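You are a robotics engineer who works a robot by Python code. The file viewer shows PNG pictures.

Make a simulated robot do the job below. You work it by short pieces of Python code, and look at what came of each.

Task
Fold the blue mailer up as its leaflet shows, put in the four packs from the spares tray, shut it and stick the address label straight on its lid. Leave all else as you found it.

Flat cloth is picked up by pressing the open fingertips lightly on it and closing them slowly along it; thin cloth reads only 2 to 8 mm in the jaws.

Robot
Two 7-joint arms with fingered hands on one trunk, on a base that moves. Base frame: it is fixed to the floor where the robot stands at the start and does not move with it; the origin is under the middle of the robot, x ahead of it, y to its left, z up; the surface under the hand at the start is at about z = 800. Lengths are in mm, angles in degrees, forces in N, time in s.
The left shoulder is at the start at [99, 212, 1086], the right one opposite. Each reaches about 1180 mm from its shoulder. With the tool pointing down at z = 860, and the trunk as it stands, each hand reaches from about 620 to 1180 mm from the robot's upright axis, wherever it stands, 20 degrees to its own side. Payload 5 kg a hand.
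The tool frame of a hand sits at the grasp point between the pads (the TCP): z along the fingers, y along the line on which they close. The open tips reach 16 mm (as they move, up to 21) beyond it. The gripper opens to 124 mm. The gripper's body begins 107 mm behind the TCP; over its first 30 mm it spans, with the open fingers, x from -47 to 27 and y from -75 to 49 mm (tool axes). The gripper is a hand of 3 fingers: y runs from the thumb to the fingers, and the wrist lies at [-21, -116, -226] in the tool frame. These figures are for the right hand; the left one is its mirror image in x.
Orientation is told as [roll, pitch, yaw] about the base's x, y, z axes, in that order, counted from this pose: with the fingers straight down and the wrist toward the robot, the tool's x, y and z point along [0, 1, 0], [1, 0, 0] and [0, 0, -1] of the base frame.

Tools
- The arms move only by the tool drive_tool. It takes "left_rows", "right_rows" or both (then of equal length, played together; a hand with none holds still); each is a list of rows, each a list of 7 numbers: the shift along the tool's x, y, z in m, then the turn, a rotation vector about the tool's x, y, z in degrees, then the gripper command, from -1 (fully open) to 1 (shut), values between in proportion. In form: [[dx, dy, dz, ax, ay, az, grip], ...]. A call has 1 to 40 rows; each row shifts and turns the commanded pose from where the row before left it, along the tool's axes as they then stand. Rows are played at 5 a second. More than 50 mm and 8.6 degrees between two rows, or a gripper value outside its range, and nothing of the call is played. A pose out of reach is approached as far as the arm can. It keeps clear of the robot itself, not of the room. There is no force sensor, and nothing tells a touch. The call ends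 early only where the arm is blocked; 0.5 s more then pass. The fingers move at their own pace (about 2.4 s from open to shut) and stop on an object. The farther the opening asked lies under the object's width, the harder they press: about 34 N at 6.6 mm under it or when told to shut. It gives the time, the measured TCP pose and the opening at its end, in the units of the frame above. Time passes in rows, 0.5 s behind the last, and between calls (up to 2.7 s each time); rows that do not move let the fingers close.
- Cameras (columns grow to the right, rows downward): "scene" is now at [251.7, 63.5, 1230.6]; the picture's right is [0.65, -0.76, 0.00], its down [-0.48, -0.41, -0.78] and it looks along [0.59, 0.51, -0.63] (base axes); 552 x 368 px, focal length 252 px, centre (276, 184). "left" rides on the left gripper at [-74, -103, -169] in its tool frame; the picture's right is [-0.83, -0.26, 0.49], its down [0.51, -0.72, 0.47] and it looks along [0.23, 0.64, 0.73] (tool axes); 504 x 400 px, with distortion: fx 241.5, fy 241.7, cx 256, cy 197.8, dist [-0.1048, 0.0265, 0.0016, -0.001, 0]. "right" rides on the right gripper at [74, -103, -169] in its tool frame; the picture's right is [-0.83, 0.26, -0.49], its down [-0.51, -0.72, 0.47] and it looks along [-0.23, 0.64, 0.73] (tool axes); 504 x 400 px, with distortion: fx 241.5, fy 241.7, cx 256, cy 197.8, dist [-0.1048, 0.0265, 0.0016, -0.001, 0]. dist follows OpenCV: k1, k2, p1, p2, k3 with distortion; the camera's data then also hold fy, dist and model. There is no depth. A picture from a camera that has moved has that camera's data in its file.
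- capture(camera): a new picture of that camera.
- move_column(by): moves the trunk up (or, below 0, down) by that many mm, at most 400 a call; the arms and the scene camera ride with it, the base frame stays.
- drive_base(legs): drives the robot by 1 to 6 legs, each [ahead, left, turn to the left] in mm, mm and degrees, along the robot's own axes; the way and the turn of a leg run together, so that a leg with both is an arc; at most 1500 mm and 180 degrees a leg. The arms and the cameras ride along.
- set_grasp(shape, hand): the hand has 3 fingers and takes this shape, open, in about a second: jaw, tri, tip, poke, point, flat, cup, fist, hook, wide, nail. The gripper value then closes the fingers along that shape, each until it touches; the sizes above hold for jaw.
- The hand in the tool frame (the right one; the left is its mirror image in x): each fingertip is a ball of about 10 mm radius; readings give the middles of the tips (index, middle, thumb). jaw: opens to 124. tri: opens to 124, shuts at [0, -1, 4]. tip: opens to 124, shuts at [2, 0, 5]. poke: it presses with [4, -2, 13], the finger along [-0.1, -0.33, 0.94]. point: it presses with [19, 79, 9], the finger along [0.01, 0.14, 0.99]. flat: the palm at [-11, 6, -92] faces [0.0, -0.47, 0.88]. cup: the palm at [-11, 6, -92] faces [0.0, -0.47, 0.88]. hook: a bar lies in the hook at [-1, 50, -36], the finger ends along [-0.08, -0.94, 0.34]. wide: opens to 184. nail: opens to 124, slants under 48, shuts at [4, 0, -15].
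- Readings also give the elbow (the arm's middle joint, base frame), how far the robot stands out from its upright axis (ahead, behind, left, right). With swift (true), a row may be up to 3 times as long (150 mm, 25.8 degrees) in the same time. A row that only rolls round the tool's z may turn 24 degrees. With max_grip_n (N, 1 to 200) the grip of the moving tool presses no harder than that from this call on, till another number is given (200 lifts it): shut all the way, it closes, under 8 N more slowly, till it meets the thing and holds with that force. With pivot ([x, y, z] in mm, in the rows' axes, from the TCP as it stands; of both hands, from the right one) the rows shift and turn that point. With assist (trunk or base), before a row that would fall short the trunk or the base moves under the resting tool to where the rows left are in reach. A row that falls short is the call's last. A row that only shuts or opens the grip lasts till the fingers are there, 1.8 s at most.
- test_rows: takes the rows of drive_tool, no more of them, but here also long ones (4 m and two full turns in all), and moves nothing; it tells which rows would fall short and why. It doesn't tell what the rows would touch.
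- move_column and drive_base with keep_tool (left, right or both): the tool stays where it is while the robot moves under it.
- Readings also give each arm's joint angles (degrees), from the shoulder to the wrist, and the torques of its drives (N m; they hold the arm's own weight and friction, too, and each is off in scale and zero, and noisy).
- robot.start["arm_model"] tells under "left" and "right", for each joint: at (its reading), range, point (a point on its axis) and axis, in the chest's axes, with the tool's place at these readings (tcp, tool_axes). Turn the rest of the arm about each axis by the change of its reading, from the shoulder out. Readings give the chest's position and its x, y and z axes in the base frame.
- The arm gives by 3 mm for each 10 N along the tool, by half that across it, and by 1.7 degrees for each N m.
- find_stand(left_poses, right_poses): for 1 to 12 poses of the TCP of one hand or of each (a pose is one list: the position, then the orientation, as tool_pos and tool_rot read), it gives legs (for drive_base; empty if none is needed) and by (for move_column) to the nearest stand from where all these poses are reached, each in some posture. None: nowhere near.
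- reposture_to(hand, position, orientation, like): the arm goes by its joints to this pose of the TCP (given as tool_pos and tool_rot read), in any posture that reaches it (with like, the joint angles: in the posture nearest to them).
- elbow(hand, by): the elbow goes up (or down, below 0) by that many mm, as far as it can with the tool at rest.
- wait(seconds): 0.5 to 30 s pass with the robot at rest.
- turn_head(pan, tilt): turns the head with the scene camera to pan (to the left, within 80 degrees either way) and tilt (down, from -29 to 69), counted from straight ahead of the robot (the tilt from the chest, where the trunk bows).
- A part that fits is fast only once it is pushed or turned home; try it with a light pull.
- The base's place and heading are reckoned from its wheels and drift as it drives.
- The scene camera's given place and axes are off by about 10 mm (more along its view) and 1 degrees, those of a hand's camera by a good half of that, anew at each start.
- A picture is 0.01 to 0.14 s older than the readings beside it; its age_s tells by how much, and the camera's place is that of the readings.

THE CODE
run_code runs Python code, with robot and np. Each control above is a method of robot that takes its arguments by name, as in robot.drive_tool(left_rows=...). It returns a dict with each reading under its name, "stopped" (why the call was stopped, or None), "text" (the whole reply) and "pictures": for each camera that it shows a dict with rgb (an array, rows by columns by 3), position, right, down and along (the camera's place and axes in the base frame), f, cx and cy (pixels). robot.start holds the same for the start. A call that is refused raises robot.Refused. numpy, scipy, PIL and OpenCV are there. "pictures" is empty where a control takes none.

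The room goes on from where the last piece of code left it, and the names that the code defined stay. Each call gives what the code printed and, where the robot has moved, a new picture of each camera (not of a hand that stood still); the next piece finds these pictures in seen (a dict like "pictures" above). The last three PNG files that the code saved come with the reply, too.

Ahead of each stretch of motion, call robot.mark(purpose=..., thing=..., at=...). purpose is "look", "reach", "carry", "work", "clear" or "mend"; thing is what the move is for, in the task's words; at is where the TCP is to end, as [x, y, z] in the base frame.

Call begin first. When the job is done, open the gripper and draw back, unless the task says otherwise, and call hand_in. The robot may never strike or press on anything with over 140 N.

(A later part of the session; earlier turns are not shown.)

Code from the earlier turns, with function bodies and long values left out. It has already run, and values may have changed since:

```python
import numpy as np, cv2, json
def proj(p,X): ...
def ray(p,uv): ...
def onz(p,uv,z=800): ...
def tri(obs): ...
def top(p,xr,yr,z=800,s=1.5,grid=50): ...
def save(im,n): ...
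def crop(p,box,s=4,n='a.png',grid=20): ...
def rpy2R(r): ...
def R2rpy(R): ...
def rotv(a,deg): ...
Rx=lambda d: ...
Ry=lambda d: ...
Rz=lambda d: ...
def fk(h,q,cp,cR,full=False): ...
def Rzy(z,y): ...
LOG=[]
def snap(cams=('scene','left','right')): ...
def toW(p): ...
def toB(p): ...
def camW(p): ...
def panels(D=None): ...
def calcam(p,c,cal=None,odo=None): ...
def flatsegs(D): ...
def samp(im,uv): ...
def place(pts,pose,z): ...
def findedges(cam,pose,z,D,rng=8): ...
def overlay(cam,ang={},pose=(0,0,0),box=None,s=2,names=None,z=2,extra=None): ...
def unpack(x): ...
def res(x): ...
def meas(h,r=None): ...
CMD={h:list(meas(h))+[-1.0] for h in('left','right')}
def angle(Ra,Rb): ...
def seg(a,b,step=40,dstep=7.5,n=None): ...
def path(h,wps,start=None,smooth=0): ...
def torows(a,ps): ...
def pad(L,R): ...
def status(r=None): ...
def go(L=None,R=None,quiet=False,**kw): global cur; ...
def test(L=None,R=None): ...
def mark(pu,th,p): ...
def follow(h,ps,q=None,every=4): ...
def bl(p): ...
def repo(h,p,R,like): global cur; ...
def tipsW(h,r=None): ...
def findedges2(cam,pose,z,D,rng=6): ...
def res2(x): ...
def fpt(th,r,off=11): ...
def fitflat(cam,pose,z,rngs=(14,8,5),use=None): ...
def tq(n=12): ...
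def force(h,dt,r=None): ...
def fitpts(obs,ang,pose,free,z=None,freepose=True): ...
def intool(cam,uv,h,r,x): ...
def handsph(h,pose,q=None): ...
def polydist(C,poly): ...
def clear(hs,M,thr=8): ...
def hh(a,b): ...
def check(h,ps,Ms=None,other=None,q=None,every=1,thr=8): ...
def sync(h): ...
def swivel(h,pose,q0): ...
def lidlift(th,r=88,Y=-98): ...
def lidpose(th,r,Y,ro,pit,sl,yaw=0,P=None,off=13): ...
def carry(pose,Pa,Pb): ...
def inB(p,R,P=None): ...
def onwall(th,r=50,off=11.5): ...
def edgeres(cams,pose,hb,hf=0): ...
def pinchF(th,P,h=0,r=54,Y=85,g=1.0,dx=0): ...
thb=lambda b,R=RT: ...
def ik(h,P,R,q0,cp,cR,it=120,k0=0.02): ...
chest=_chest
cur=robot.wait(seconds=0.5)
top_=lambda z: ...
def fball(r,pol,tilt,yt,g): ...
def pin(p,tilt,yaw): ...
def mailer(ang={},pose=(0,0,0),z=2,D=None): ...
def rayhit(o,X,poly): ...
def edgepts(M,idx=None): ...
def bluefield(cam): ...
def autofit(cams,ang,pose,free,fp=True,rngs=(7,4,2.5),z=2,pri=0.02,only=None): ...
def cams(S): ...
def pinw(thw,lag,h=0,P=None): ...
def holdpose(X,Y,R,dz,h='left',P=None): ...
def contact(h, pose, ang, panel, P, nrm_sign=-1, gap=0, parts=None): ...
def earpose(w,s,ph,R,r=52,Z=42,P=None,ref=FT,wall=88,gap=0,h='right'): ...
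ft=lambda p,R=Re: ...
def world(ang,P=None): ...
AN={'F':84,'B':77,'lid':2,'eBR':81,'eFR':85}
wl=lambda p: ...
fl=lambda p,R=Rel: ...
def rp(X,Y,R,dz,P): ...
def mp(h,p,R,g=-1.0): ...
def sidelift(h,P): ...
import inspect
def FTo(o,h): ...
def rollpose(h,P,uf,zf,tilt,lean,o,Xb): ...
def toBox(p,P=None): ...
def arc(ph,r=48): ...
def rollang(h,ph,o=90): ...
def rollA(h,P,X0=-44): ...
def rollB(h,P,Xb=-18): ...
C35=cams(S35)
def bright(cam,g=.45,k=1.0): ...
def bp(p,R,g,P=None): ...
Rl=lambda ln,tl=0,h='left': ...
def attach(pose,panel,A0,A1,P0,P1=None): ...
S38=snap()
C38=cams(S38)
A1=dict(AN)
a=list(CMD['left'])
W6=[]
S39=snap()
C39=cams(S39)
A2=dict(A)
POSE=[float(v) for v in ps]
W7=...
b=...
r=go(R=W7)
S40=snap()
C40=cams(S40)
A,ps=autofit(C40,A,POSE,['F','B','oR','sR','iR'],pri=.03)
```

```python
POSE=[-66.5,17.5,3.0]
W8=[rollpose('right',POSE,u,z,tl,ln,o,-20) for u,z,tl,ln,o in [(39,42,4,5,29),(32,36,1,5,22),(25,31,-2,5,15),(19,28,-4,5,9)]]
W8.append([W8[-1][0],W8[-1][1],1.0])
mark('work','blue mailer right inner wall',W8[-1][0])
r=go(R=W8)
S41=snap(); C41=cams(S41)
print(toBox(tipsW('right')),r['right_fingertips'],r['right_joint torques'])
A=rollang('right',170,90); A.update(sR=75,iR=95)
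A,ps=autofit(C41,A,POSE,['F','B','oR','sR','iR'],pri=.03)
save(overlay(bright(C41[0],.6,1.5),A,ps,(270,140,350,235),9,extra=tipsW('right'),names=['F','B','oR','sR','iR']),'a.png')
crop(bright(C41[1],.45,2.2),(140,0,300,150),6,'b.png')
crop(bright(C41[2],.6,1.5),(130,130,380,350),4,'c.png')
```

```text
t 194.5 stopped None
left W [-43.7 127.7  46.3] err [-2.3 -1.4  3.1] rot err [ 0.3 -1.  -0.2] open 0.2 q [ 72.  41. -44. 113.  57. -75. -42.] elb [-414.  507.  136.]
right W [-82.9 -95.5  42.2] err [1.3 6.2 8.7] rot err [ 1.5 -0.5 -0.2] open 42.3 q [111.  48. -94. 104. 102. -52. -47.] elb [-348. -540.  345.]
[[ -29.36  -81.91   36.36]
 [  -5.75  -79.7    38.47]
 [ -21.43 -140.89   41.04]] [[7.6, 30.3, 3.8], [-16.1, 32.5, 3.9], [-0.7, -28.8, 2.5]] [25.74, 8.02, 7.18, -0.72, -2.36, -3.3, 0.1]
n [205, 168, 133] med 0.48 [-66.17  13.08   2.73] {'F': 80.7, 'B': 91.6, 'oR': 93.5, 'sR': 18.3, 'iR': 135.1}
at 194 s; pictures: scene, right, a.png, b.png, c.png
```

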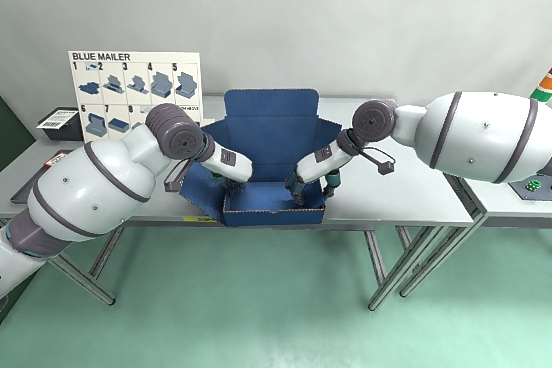

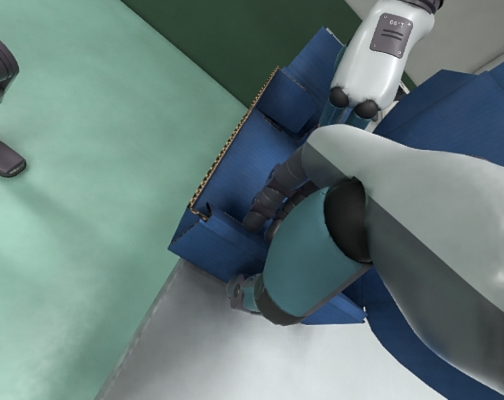

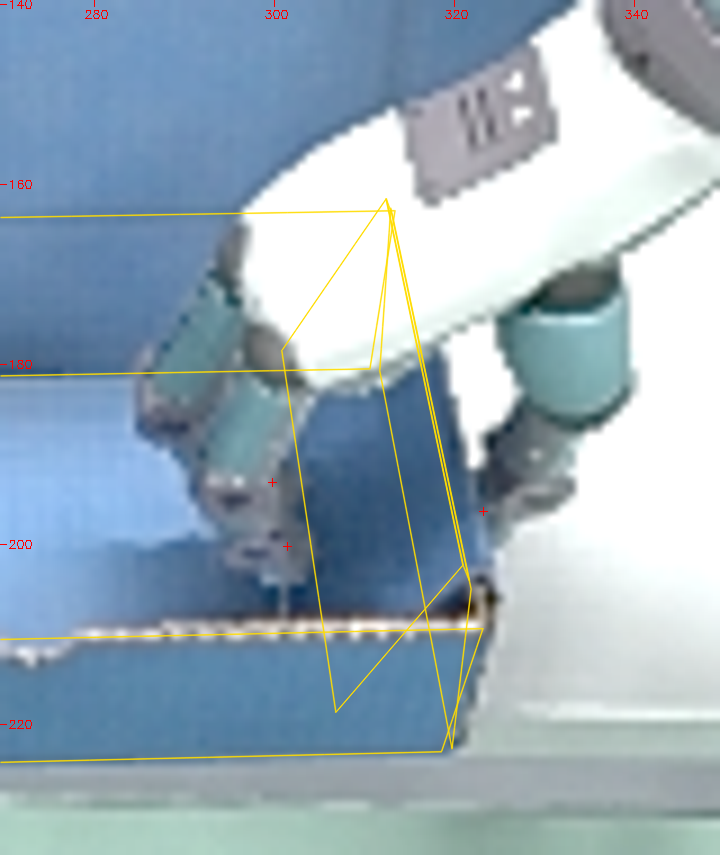

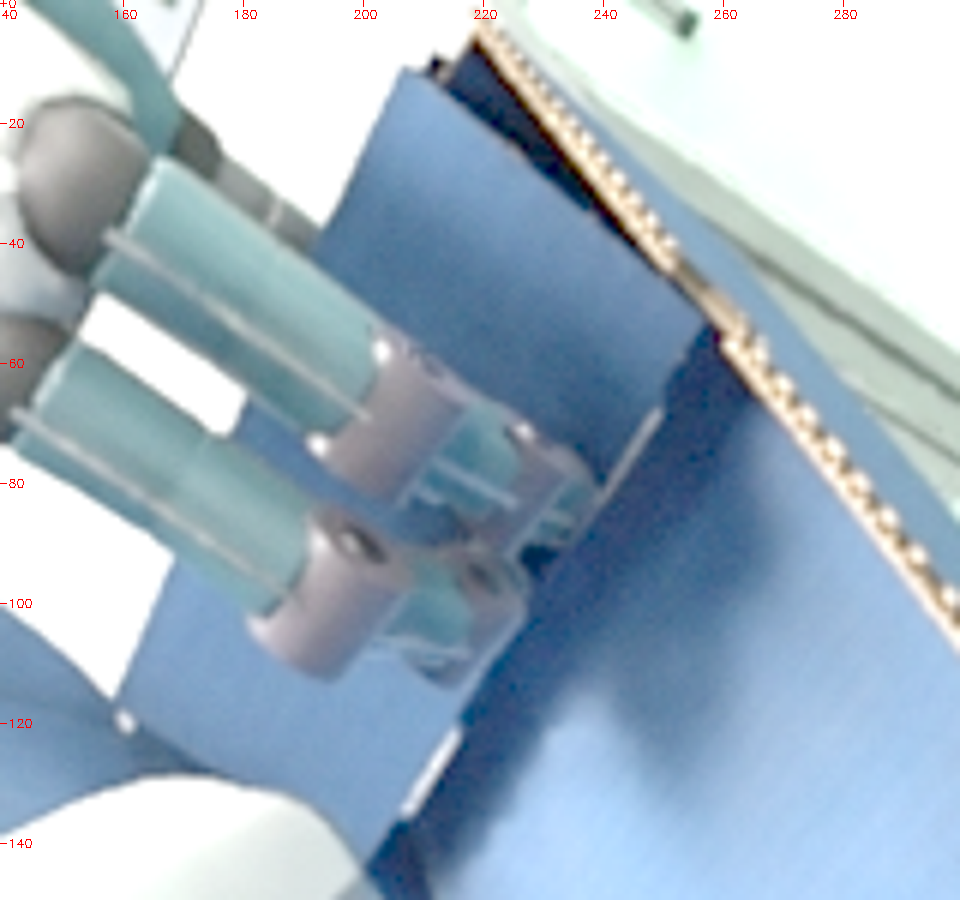

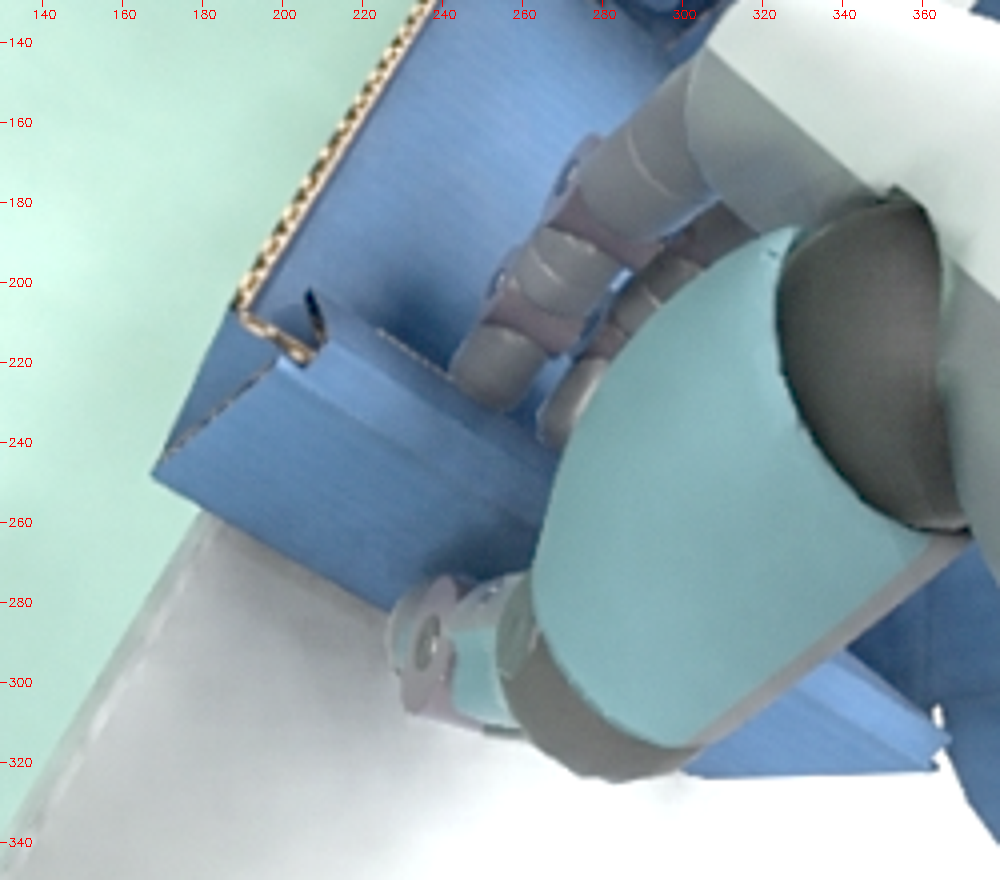

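```python
ims=[crop(bright(C35[2],.6,1.5),(170,200,220,240),10,None,grid=10),crop(bright(C40[2],.6,1.5),(175,190,225,230),10,None,grid=10),crop(bright(C41[2],.6,1.5),(182,195,232,235),10,None,grid=10)]
save(np.hstack(ims),'a.png')
ims=[crop(bright(C35[2],.6,1.5),(320,295,370,335),10,None,grid=10),crop(bright(C40[2],.6,1.5),(320,280,370,320),10,None,grid=10),crop(bright(C41[2],.6,1.5),(325,290,375,330),10,None,grid=10)]
save(np.hstack(ims),'b.png')
ims=[crop(bright(C35[1],.5,2),(205,65,245,105),12,None,grid=10),crop(bright(C40[1],.5,2),(198,0,238,40),12,None,grid=10),crop(bright(C41[1],.5,2),(195,0,235,40),12,None,grid=10)]
save(np.hstack(ims),'c.png')
```

```text
at 194 s; pictures: a.png, b.png, c.png
```

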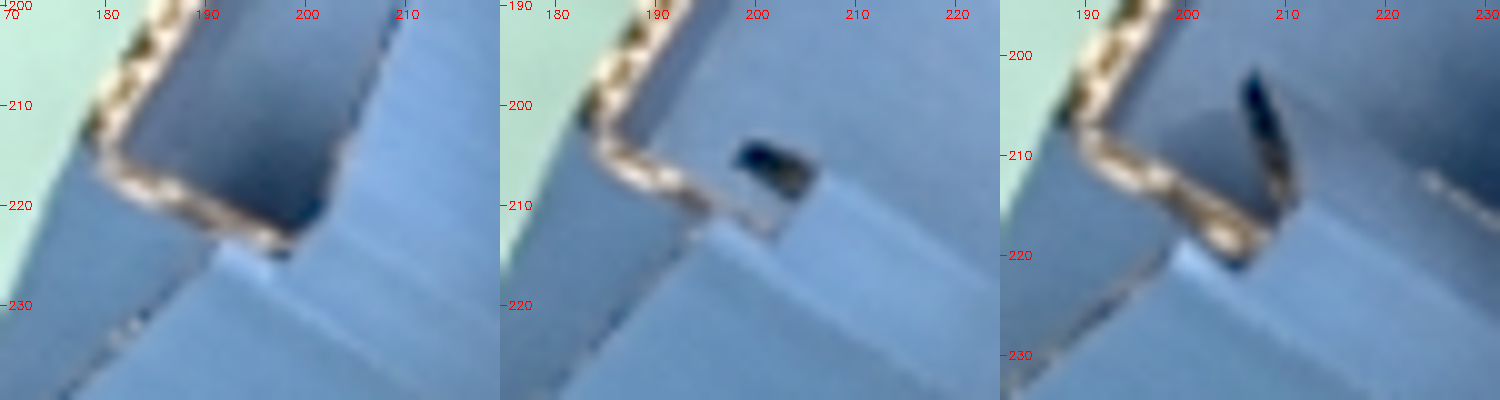

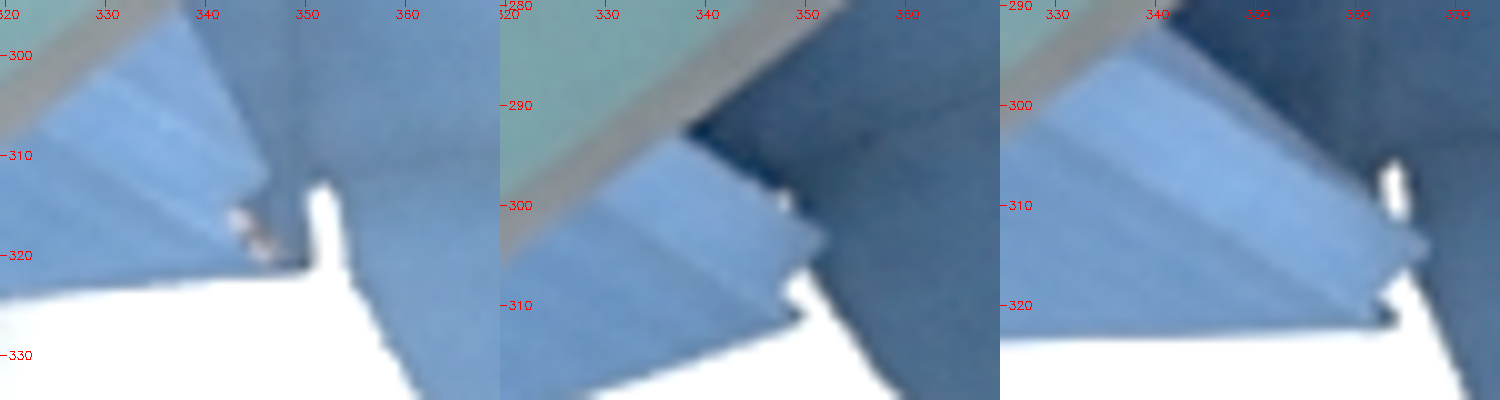

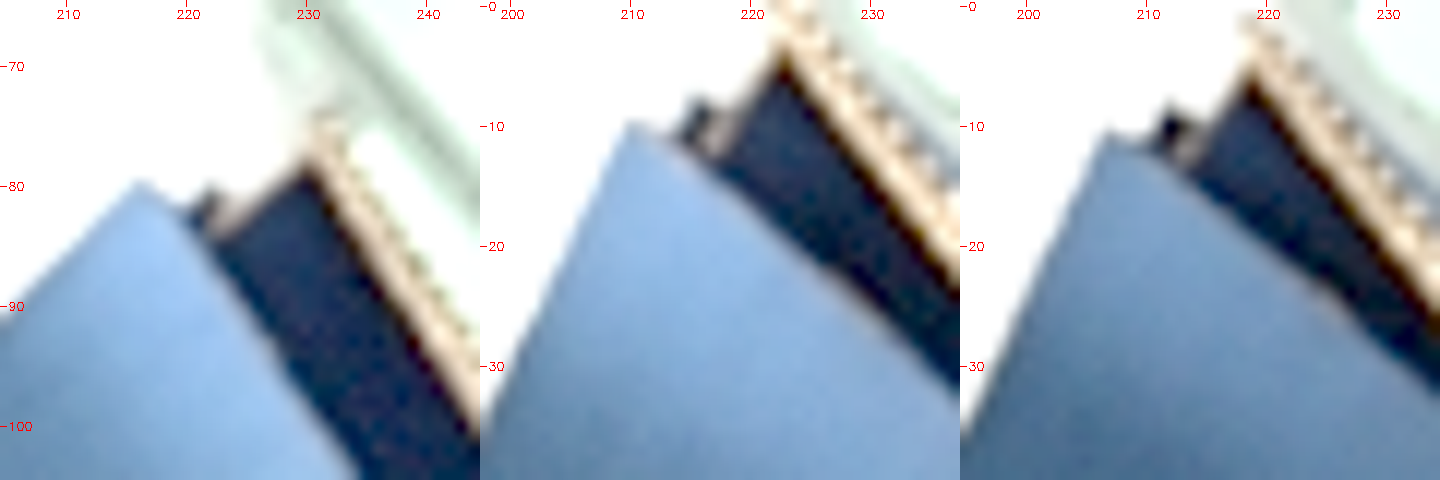

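```python
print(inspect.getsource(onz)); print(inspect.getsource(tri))
def ray(cam,uv):
    p=onz(cam,uv,-300); d=np.array(p)-cam['position']; return cam['position'],d/np.linalg.norm(d)
def onX(cam,uv,Xb,P):
    o,d=ray(cam,uv); o=toBox(o,P); d=d@Rz(P[2]); return o+d*(Xb-o[0])/d[0]
def uz(p): return np.round([p[1]+123.1,p[2]],1)
P41=[-66.2,13.1,2.73]
print(toBox(C41[2]['position'],P41))
for n,uv,X in [('base front',(167.7,247.8),-78.3),('outer top front',(199,219.5),-78.3),('strip o front',(205,221.5),-75.3),('strip i front',(211,214.5),-75.3),('inner end',(207,201.5),-74.7),('outer top back',(364.5,322),78.3),('strip o back',(362,318.5),75.3),('strip i back',(367,314),75.3)]:
    print(n,uz(onX(C41[2],uv,X,P41)))
for n,a,b in [('strip i front',(206.7,10.3),(211,214.5)),('outer top front',(212.3,8.5),(199,219.5)),('F top corner',(218.5,3),(190,208))]:
    print(n,tri([C41[1],C41[2]],[a,b]))
```

```text
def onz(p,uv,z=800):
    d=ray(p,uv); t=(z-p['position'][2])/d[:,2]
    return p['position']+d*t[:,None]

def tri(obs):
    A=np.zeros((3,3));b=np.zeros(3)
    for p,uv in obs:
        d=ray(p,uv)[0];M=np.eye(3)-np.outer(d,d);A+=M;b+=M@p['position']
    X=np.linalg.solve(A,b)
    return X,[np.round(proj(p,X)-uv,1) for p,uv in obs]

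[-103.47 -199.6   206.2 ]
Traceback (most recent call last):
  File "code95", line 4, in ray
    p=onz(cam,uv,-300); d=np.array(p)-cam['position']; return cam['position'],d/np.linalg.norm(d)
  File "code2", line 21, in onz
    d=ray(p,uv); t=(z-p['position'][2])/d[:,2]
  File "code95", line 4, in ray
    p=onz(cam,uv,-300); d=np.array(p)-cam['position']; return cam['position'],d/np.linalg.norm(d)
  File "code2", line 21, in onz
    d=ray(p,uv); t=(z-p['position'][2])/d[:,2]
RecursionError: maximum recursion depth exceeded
at 194 s; pictures: none, as the robot has not moved
```

```python
import linecache
src=''.join(linecache.getlines('code2')); i=src.find('def ray'); j=src.find('\ndef ',i+5); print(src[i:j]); exec(src[i:j])
def onX(cam,uv,Xb,P):
    d=ray(cam,uv)[0]; o=toBox(cam['position'],P); d=d@Rz(P[2]); return o+d*(Xb-o[0])/d[0]
for n,uv,X in [('base front',(167.7,247.8),-78.3),('outer top front',(199,219.5),-78.3),('strip o front',(205,221.5),-75.3),('strip i front',(211,214.5),-75.3),('inner end',(207,201.5),-74.7),('outer top back',(364.5,322),78.3),('strip o back',(362,318.5),75.3),('strip i back',(367,314),75.3)]:
    print(n,uz(onX(C41[2],uv,X,P41)))
for n,a,b in [('strip i front',(206.7,10.3),(211,214.5)),('outer top front',(212.3,8.5),(199,219.5)),('F top corner',(218.5,3),(190,208))]:
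    X,e=tri([(C41[1],a),(C41[2],b)]); print(n,toBox(X,P41),e)
```

```text
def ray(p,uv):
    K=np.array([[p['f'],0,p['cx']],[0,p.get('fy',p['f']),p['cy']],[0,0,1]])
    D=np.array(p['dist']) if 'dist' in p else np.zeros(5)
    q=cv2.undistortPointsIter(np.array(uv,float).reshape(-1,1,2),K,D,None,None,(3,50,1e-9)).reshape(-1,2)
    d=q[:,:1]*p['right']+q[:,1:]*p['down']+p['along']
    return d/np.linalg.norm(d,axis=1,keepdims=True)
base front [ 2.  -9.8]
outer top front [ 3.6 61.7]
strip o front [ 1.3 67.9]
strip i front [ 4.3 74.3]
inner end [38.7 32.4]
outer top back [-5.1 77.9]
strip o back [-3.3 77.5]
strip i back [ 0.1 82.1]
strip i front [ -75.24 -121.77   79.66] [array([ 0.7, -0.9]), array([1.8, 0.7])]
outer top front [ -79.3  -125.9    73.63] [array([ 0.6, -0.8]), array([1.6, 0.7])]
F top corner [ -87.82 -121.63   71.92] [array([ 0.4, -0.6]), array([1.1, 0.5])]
at 194 s; pictures: none, as the robot has not moved
```

```python
def force(h,r,r0):
    q=r[h+'_joint angles']; p,R,pts,axs=fk(h,q,*chest(),True); J=np.vstack([np.cross(axs,p-pts).T/1000,axs.T])
    d=np.array(r[h+'_joint torques'])-np.array(r0[h+'_joint torques']); return -np.linalg.lstsq(J[:3].T,d,rcond=None)[0]
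r35=[x for x in LOG if abs(x['t']-181.7)<.05][0]; r36=[x for x in LOG if abs(x['t']-184.2)<.05][0]
print('F in jam 1',force('right',r35,r36).round(0),'now',force('right',cur,r36).round(0))
POSE=[-66.2,14,2.75]
def pinchpose(h,P,f,t,lean=3,Xb=-15):
    d=np.array(f,float)-t; return rollpose(h,P,f[0],f[1],np.degrees(np.arctan2(d[1],d[0])),lean,np.linalg.norm(d)-21,Xb)
W9=[pinchpose('right',POSE,f,t,ln,Xb) for f,t,ln,Xb in [((44,38),(-20,42),5,-20),((51,50),(-17,56),4,-19),((56,63),(-14,70),4,-18),((55,73),(-13,72),3,-18),((52,83),(-13,72),3,-18),((47,90),(-13,72),2,-18),((41,94),(-13,72),2,-18),((32,96),(-13,72),1,-18),((24,96),(-13,72),1,-18),((19,94),(-13,72),0,-18)]]
a=CMD['right']
for b in W9: print(round(np.linalg.norm(b[0]-a[0])),round(angle(a[1],b[1]),1),round(62*(1-b[2])),end=' | '); a=b
test(R=W9)
```

```text
F in jam 1 [-4. 11. 54.] now [-6.  2. 21.]
12 0.5 43 | 14 1.8 47 | 14 0.7 49 | 6 6.6 47 | 6 8.8 45 | 5 7.2 42 | 4 5.5 37 | 5 6.0 30 | 4 4.9 23 | 3 1.8 18 | 10 rows: every row is in reach
right fingertips at the last pose, as now bent (base frame): [[568.0, 9.0, 901.0], [589.0, 19.0, 902.0], [593.0, -34.0, 868.0]]
at 194 s; pictures: scene
```

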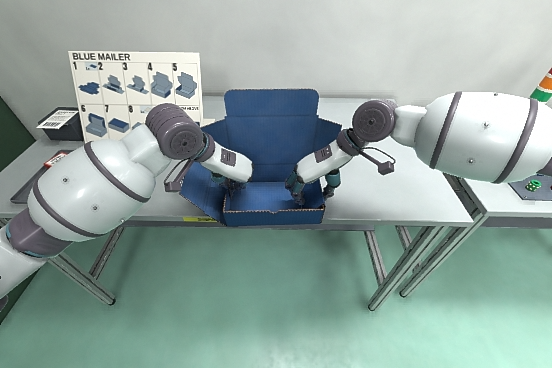

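```python
for k in range(5): W9[k][2]=1-46/62
mark('mend','blue mailer right inner wall',W9[-1][0])
r=go(R=W9)
S42=snap(); C42=cams(S42)
print(toBox(tipsW('right')),r['right_fingertips'],r['right_joint torques']); r42=r
A=rollang('right',100,88); A.update(sR=15,iR=85)
A,ps=autofit(C42,A,POSE,['F','B','oR','sR','iR'],pri=.03)
save(overlay(bright(C42[0],.6,1.5),A,ps,(270,140,350,235),9,extra=tipsW('right'),names=['F','B','oR','sR','iR']),'a.png')
save(overlay(bright(C42[1],.45,2.2),A,ps,(140,0,300,150),6,extra=tipsW('right'),names=['F','B','oR','sR','iR']),'b.png')
crop(bright(C42[2],.6,1.5),(130,150,380,370),4,'c.png')
```

```text
Traceback (most recent call last):
  File "code98", line 4, in <module>
    r=go(R=W9)
  File "code10", line 42, in go
    r=robot.drive_tool(**rows,**kw); cur=r; LOG.append(r)
Refused: row 5 steps farther than a row can; nothing moved
at 194 s; pictures: scene
```

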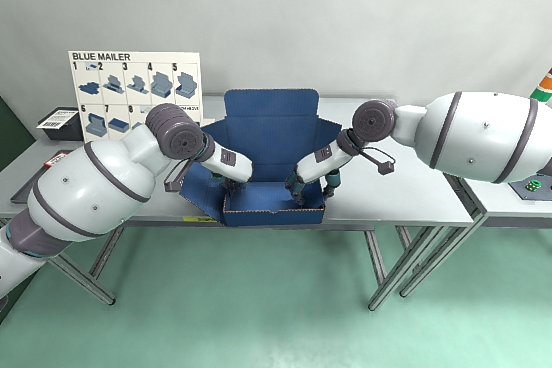

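```python
W9[3]=pinchpose('right',POSE,(55,74),(-13,72),3,-18); W9[3][2]=1-46/62
r=go(R=W9)
S42=snap(); C42=cams(S42)
print(toBox(tipsW('right')),r['right_fingertips'],r['right_joint torques']); r42=r
A=rollang('right',100,88); A.update(sR=15,iR=85)
A,ps=autofit(C42,A,POSE,['F','B','oR','sR','iR'],pri=.03)
save(overlay(bright(C42[0],.6,1.5),A,ps,(270,140,350,235),9,extra=tipsW('right'),names=['F','B','oR','sR','iR']),'a.png')
save(overlay(bright(C42[1],.45,2.2),A,ps,(140,0,300,150),6,extra=tipsW('right'),names=['F','B','oR','sR','iR']),'b.png')
crop(bright(C42[2],.6,1.5),(130,150,380,370),4,'c.png')
```

```text
t 197.7 stopped None
left W [-41.9 129.3  46.5] err [-0.5  0.2  3.3] rot err [ 0.2 -0.8 -0. ] open 0.2 q [ 72.  41. -44. 112.  57. -75. -42.] elb [-411.  502.  141.]
right W [ -81.6 -110.6   87.2] err [ 0.2 -1.4 -0.1] rot err [-0.1 -0.3  0.2] open 17.7 q [ 90.  54. -72.  94. 144. -55. -83.] elb [-414. -576.  255.]
[[ -29.34 -105.64   93.71]
 [  -6.94 -105.76   93.92]
 [ -21.05 -138.58   72.87]] [[7.9, 18.6, 4.8], [-14.5, 18.5, 4.6], [-0.2, -20.4, 3.4]] [35.08, 12.66, 20.08, 6.78, 1.24, 0.26, 0.39]
n [235, 177, 116] med 0.56 [-71.11  16.7    0.98] {'F': 83.9, 'B': 91.9, 'oR': 92.7, 'sR': 31.7, 'iR': 70.9}
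at 198 s; pictures: scene, right, a.png, b.png, c.png
```

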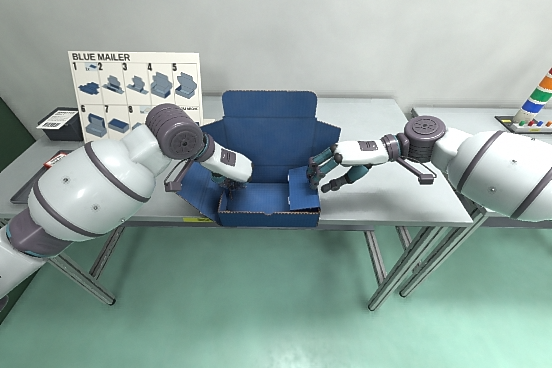

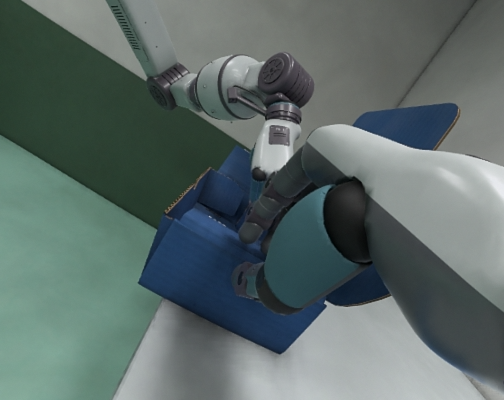

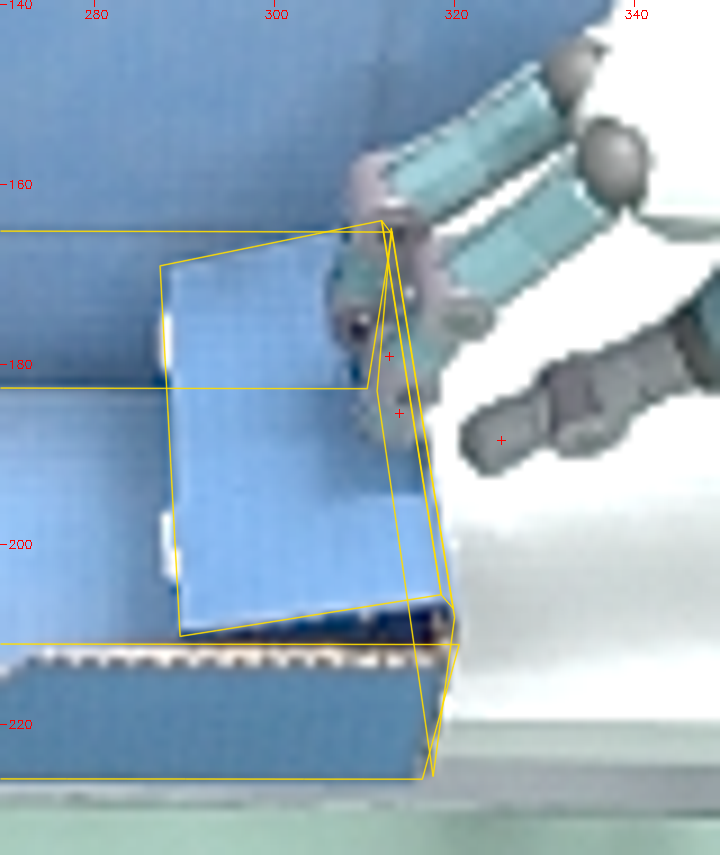

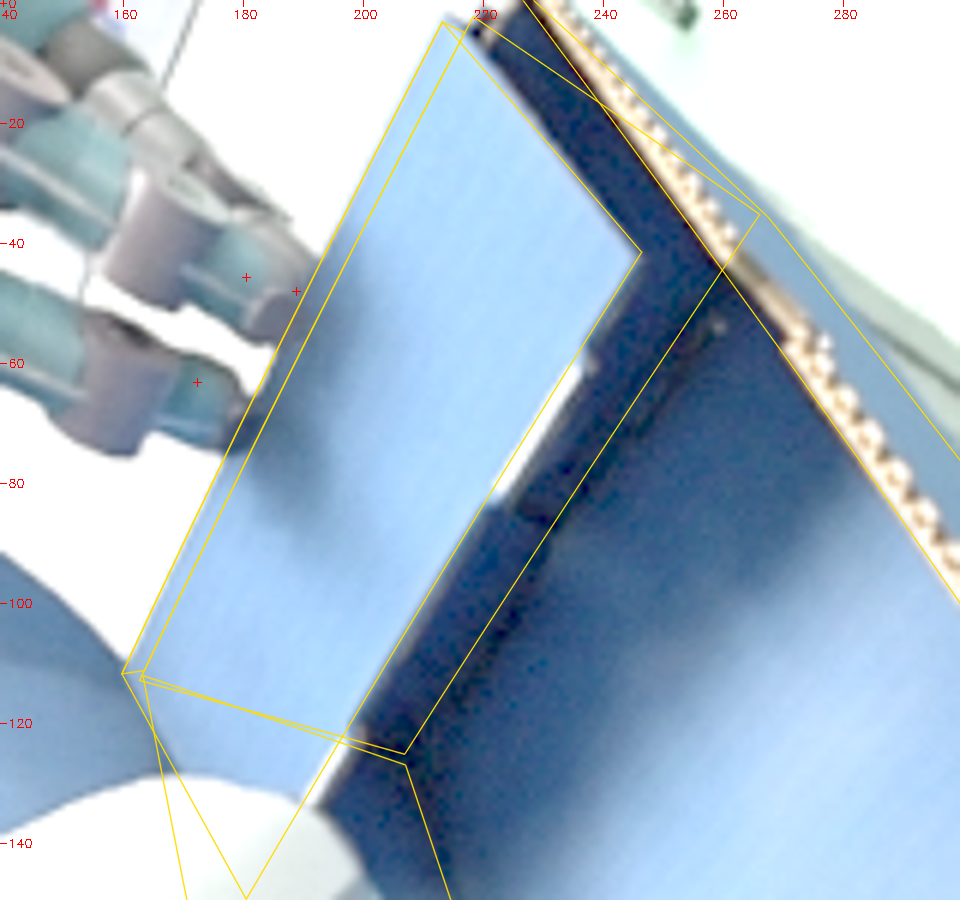

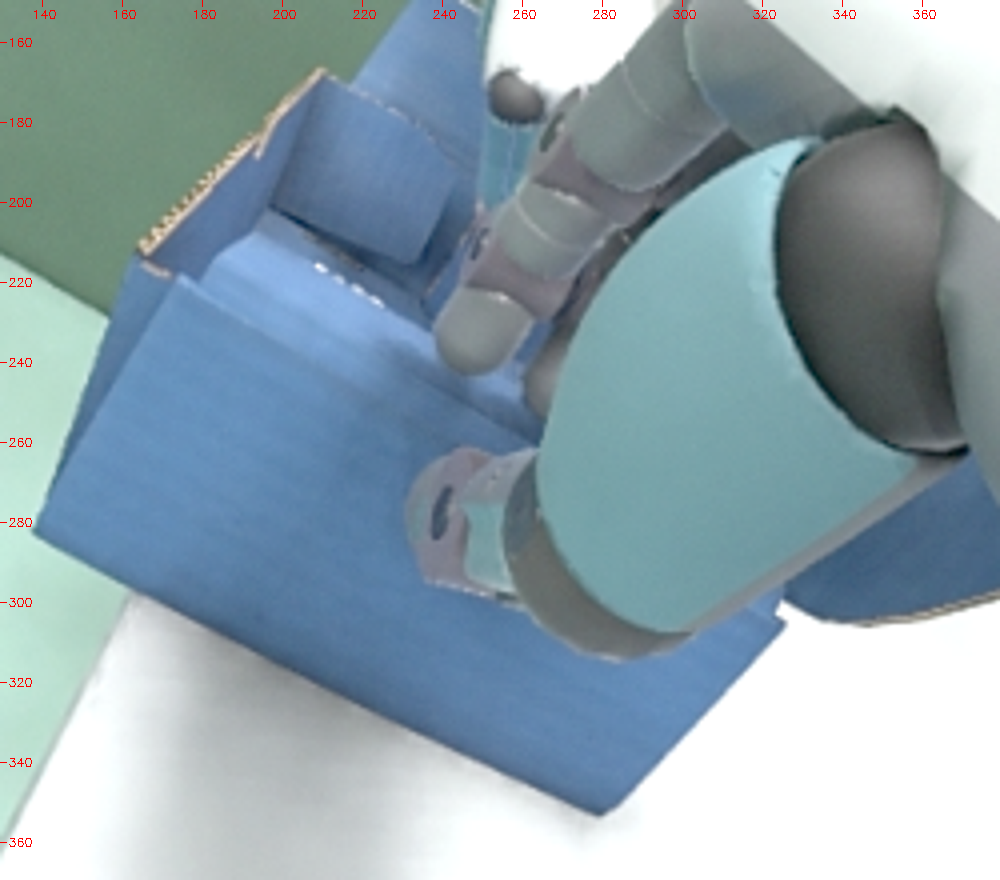

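```python
A.update(F=80.5)
A,ps=autofit(C42,A,ps,['F','B','oR','sR','iR'],pri=.03,rngs=(4,2.5,2))
def ridge(A,P,k='R'):
    M,T=mailer(A,P); return toBox(M['i'+k][:2],P)
print('ridge',ridge(A,ps),'tips',toBox(tipsW('right'),list(ps)))
for n,a,b in [('strip i front',(213.5,2.5),(183,213.5)),('outer top front',(219,4.5),(174.5,219))]:
    X,e=tri([(C42[1],a),(C42[2],b)]); print(n,toBox(X,list(ps)),e)
save(overlay(bright(C42[2],.6,1.5),A,ps,(130,150,380,370),4,names=['F','B','oR','sR','iR'],extra=tipsW('right')),'c.png')
crop(bright(C42[2],.6,1.5),(155,195,225,245),12,'b.png',grid=10)
save(overlay(C42[0],A,ps,(170,70,390,240),5),'a.png')
```

```text
n [235, 180, 115] med 0.37 [-71.16  18.41   0.44] {'F': 80.7, 'B': 92.0, 'oR': 90.8, 'sR': 37.2, 'iR': 67.0}
Traceback (most recent call last):
  File "code100", line 6, in <module>
    print('ridge',ridge(A,ps),'tips',toBox(tipsW('right'),list(ps)))
                  ~~~~~^^^^^^
  File "code100", line 5, in ridge
    M,T=mailer(A,P); return toBox(M['i'+k][:2],P)
                            ~~~~~^^^^^^^^^^^^^^^^
  File "code78", line 10, in toBox
    P=P or POSE; return (np.array(p)-[P[0],P[1],0])@Rz(P[2])
      ^^^^^^^^^
ValueError: The truth value of an array with more than one element is ambiguous. Use a.any() or a.all()
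at 198 s; pictures: none, as the robot has not moved
```

```python
def toBox(p,P=None):
    P=POSE if P is None else P; return (np.array(p)-[P[0],P[1],0])@Rz(P[2])
print('ridge',ridge(A,ps),'tips',toBox(tipsW('right'),ps))
for n,a,b in [('strip i front',(213.5,2.5),(183,213.5)),('outer top front',(219,4.5),(174.5,219))]:
    X,e=tri([(C42[1],a),(C42[2],b)]); print(n,toBox(X,ps),e)
save(overlay(bright(C42[2],.6,1.5),A,ps,(130,150,380,370),4,names=['F','B','oR','sR','iR'],extra=tipsW('right')),'c.png')
crop(bright(C42[2],.6,1.5),(155,195,225,245),12,'b.png',grid=10)
save(overlay(C42[0],A,ps,(170,70,390,240),5),'a.png')
```

```text
ridge [[ -75.34 -117.76   80.45]
 [  75.34 -117.76   80.45]] tips [[ -20.14 -111.18   93.71]
 [   2.25 -110.4    93.92]
 [ -10.53 -143.76   72.87]]
strip i front [ -76.92 -117.87   80.46] [array([ 1.1, -1.7]), array([2.3, 0.8])]
outer top front [ -79.21 -120.27   73.51] [array([ 1.7, -2.8]), array([3.7, 1.5])]
at 198 s; pictures: c.png, b.png, a.png
```

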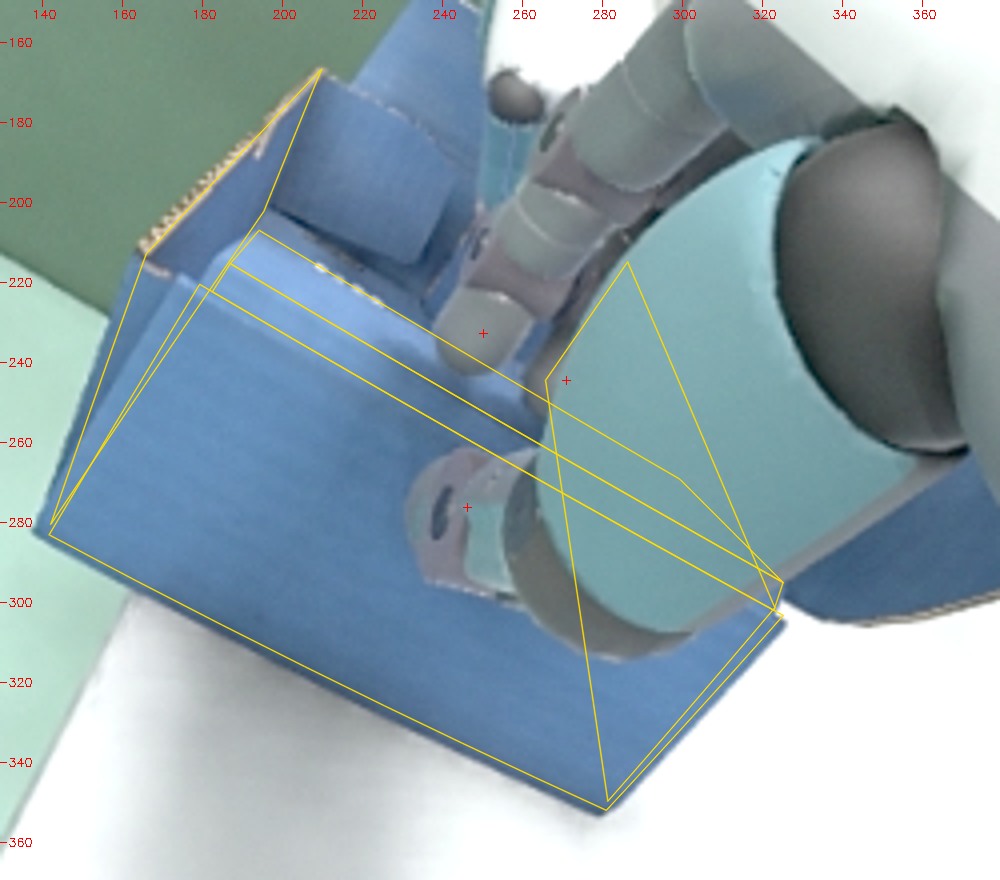

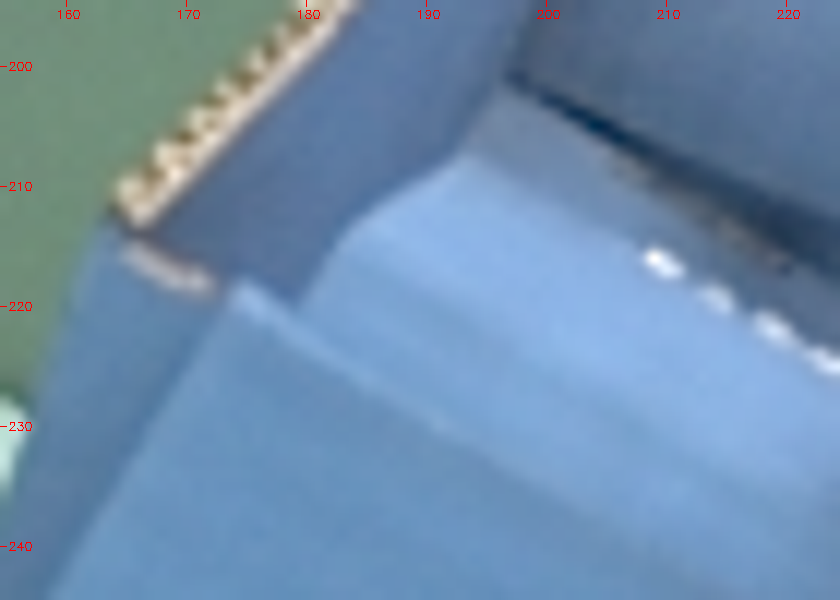

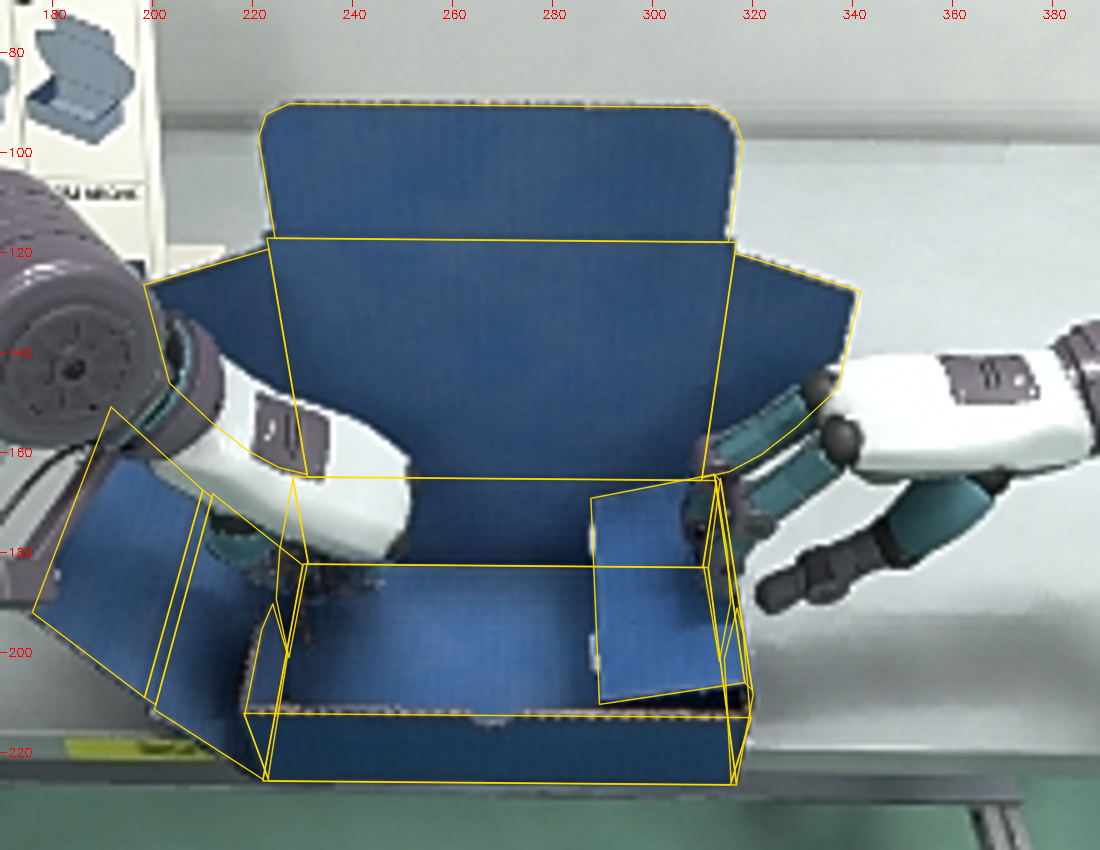

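```python
POSE=[float(v) for v in ps]
def topinch(h,P,Xb=-12):
    out=[rollpose(h,P,u,z,tl,0,o,Xb) for u,z,tl,o in [(19.5,91,33,18),(19.5,84,31,18),(19.5,77,28,13)]]
    b=rollpose(h,P,19,71,25,0,12,Xb); out+=[[b[0],b[1],1-6/62],[b[0],b[1],1.0]]
    for z,tl in [(66,19),(62,13),(58,7),(54,1),(51,-5)]:
        b=rollpose(h,P,18.5,z,tl,0,10,Xb); out.append([b[0],b[1],1.0])
    return out
W10=topinch('right',POSE)
mark('work','blue mailer right inner wall',W10[-1][0])
r=go(R=W10)
S43=snap(); C43=cams(S43)
print(toBox(tipsW('right')),r['right_fingertips'],force('right',r,r36).round(0))
A=rollang('right',160,90); A.update(sR=65,iR=95,F=81)
A,ps=autofit(C43,A,POSE,['F','B','oR','sR','iR'],pri=.03)
save(overlay(bright(C43[0],.6,1.5),A,ps,(270,140,350,235),9,extra=tipsW('right'),names=['F','B','oR','sR','iR']),'a.png')
crop(bright(C43[1],.45,2.2),(140,0,300,150),6,'b.png')
crop(bright(C43[2],.6,1.5),(130,150,380,370),4,'c.png')
```

```text
t 200.5 stopped None
left W [-41.5 129.1  46.8] err [-0.1  0.   3.6] rot err [ 0.2 -1.   0.1] open 0.2 q [ 72.  41. -44. 112.  57. -75. -42.] elb [-414.  509.  139.]
right W [-84.7 -95.8  70. ] err [ 1.1  4.9 12.9] rot err [ 0.9 -0.1  0.1] open 15.3 q [113.  47. -93. 102. 106. -57. -43.] elb [-342. -540.  357.]
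[[ -23.61 -101.06   66.64]
 [   1.19  -98.31   65.58]
 [ -14.58 -132.02   68.27]] [[9.2, 13.3, 2.4], [-15.6, 16.1, 3.3], [0.2, -17.7, 3.0]] [-4.  1. 23.]
n [221, 155, 156] med 0.38 [-71.53  18.94   0.41] {'F': 81.5, 'B': 91.8, 'oR': 89.4, 'sR': 63.4, 'iR': 90.2}
at 200 s; pictures: scene, right, a.png, b.png, c.png
```

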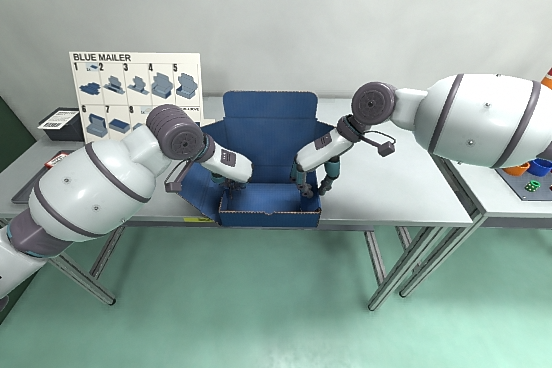

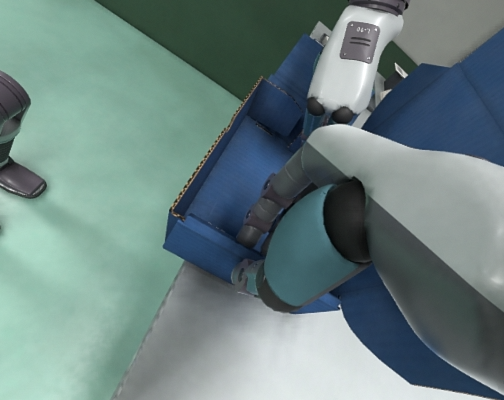

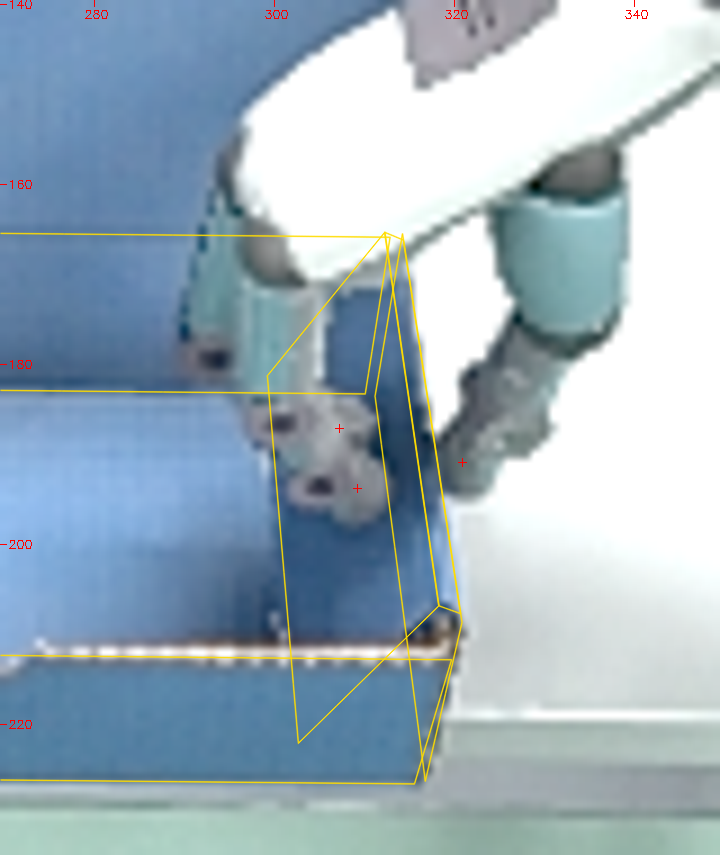

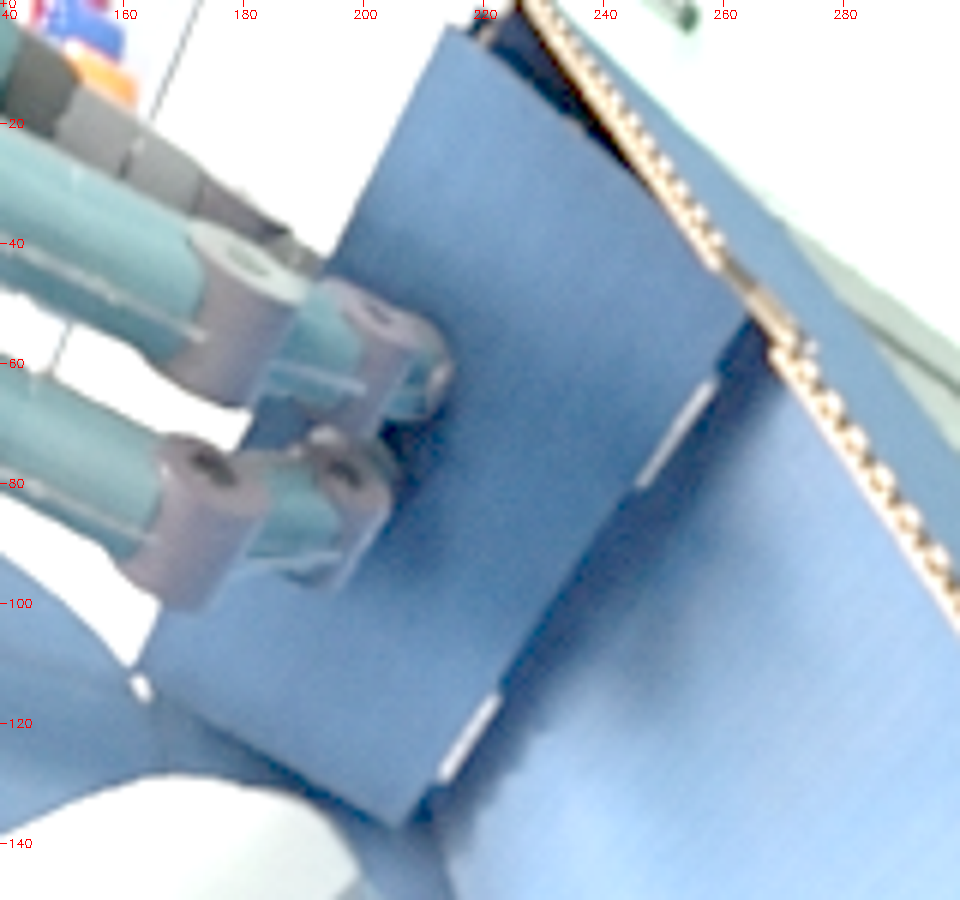

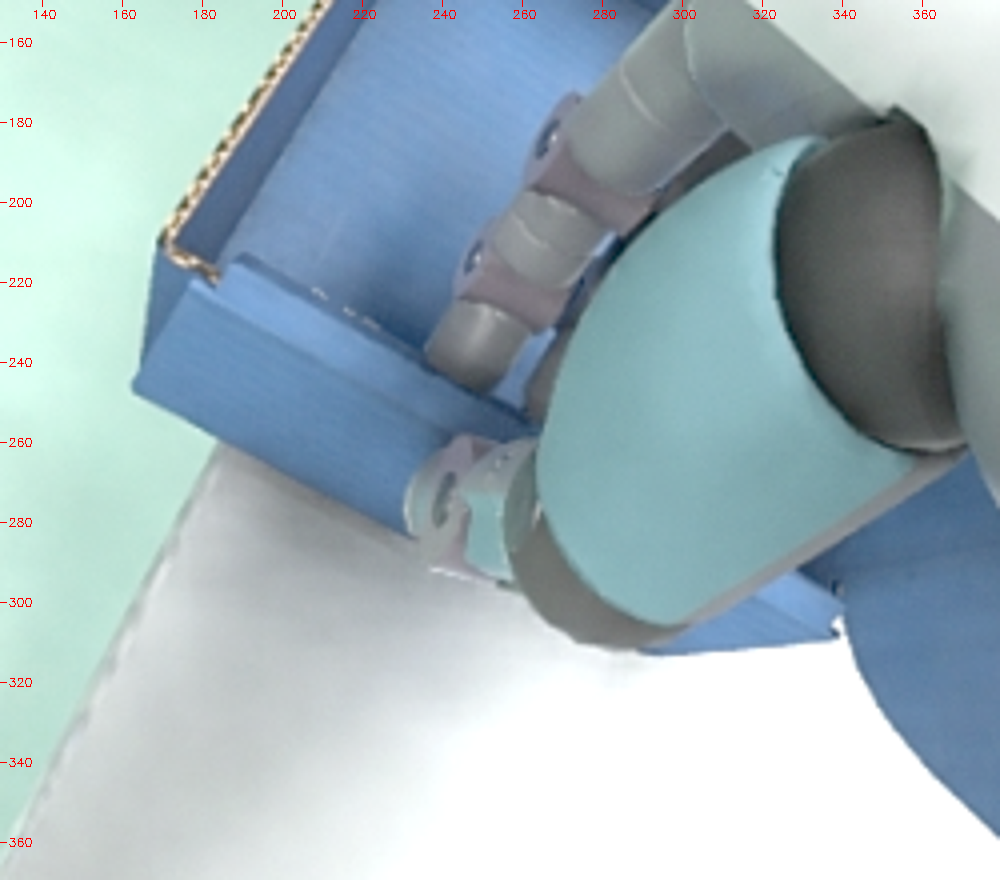

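```python
ims=[crop(bright(C43[2],.6,1.5),(160,198,210,238),12,None,grid=10),crop(bright(C43[2],.6,1.5),(305,280,355,320),12,None,grid=10)]
save(np.hstack(ims),'a.png')
ims=[crop(bright(C43[1],.5,2),(200,0,240,40),14,None,grid=10),crop(bright(C43[1],.5,2),(145,95,185,135),14,None,grid=10)]
save(np.hstack(ims),'b.png')
save(overlay(bright(C43[2],.6,1.5),A,ps,(150,190,350,330),6,names=['F','eFR','oR','sR','iR']),'c.png')
```

```text
at 200 s; pictures: a.png, b.png, c.png
```

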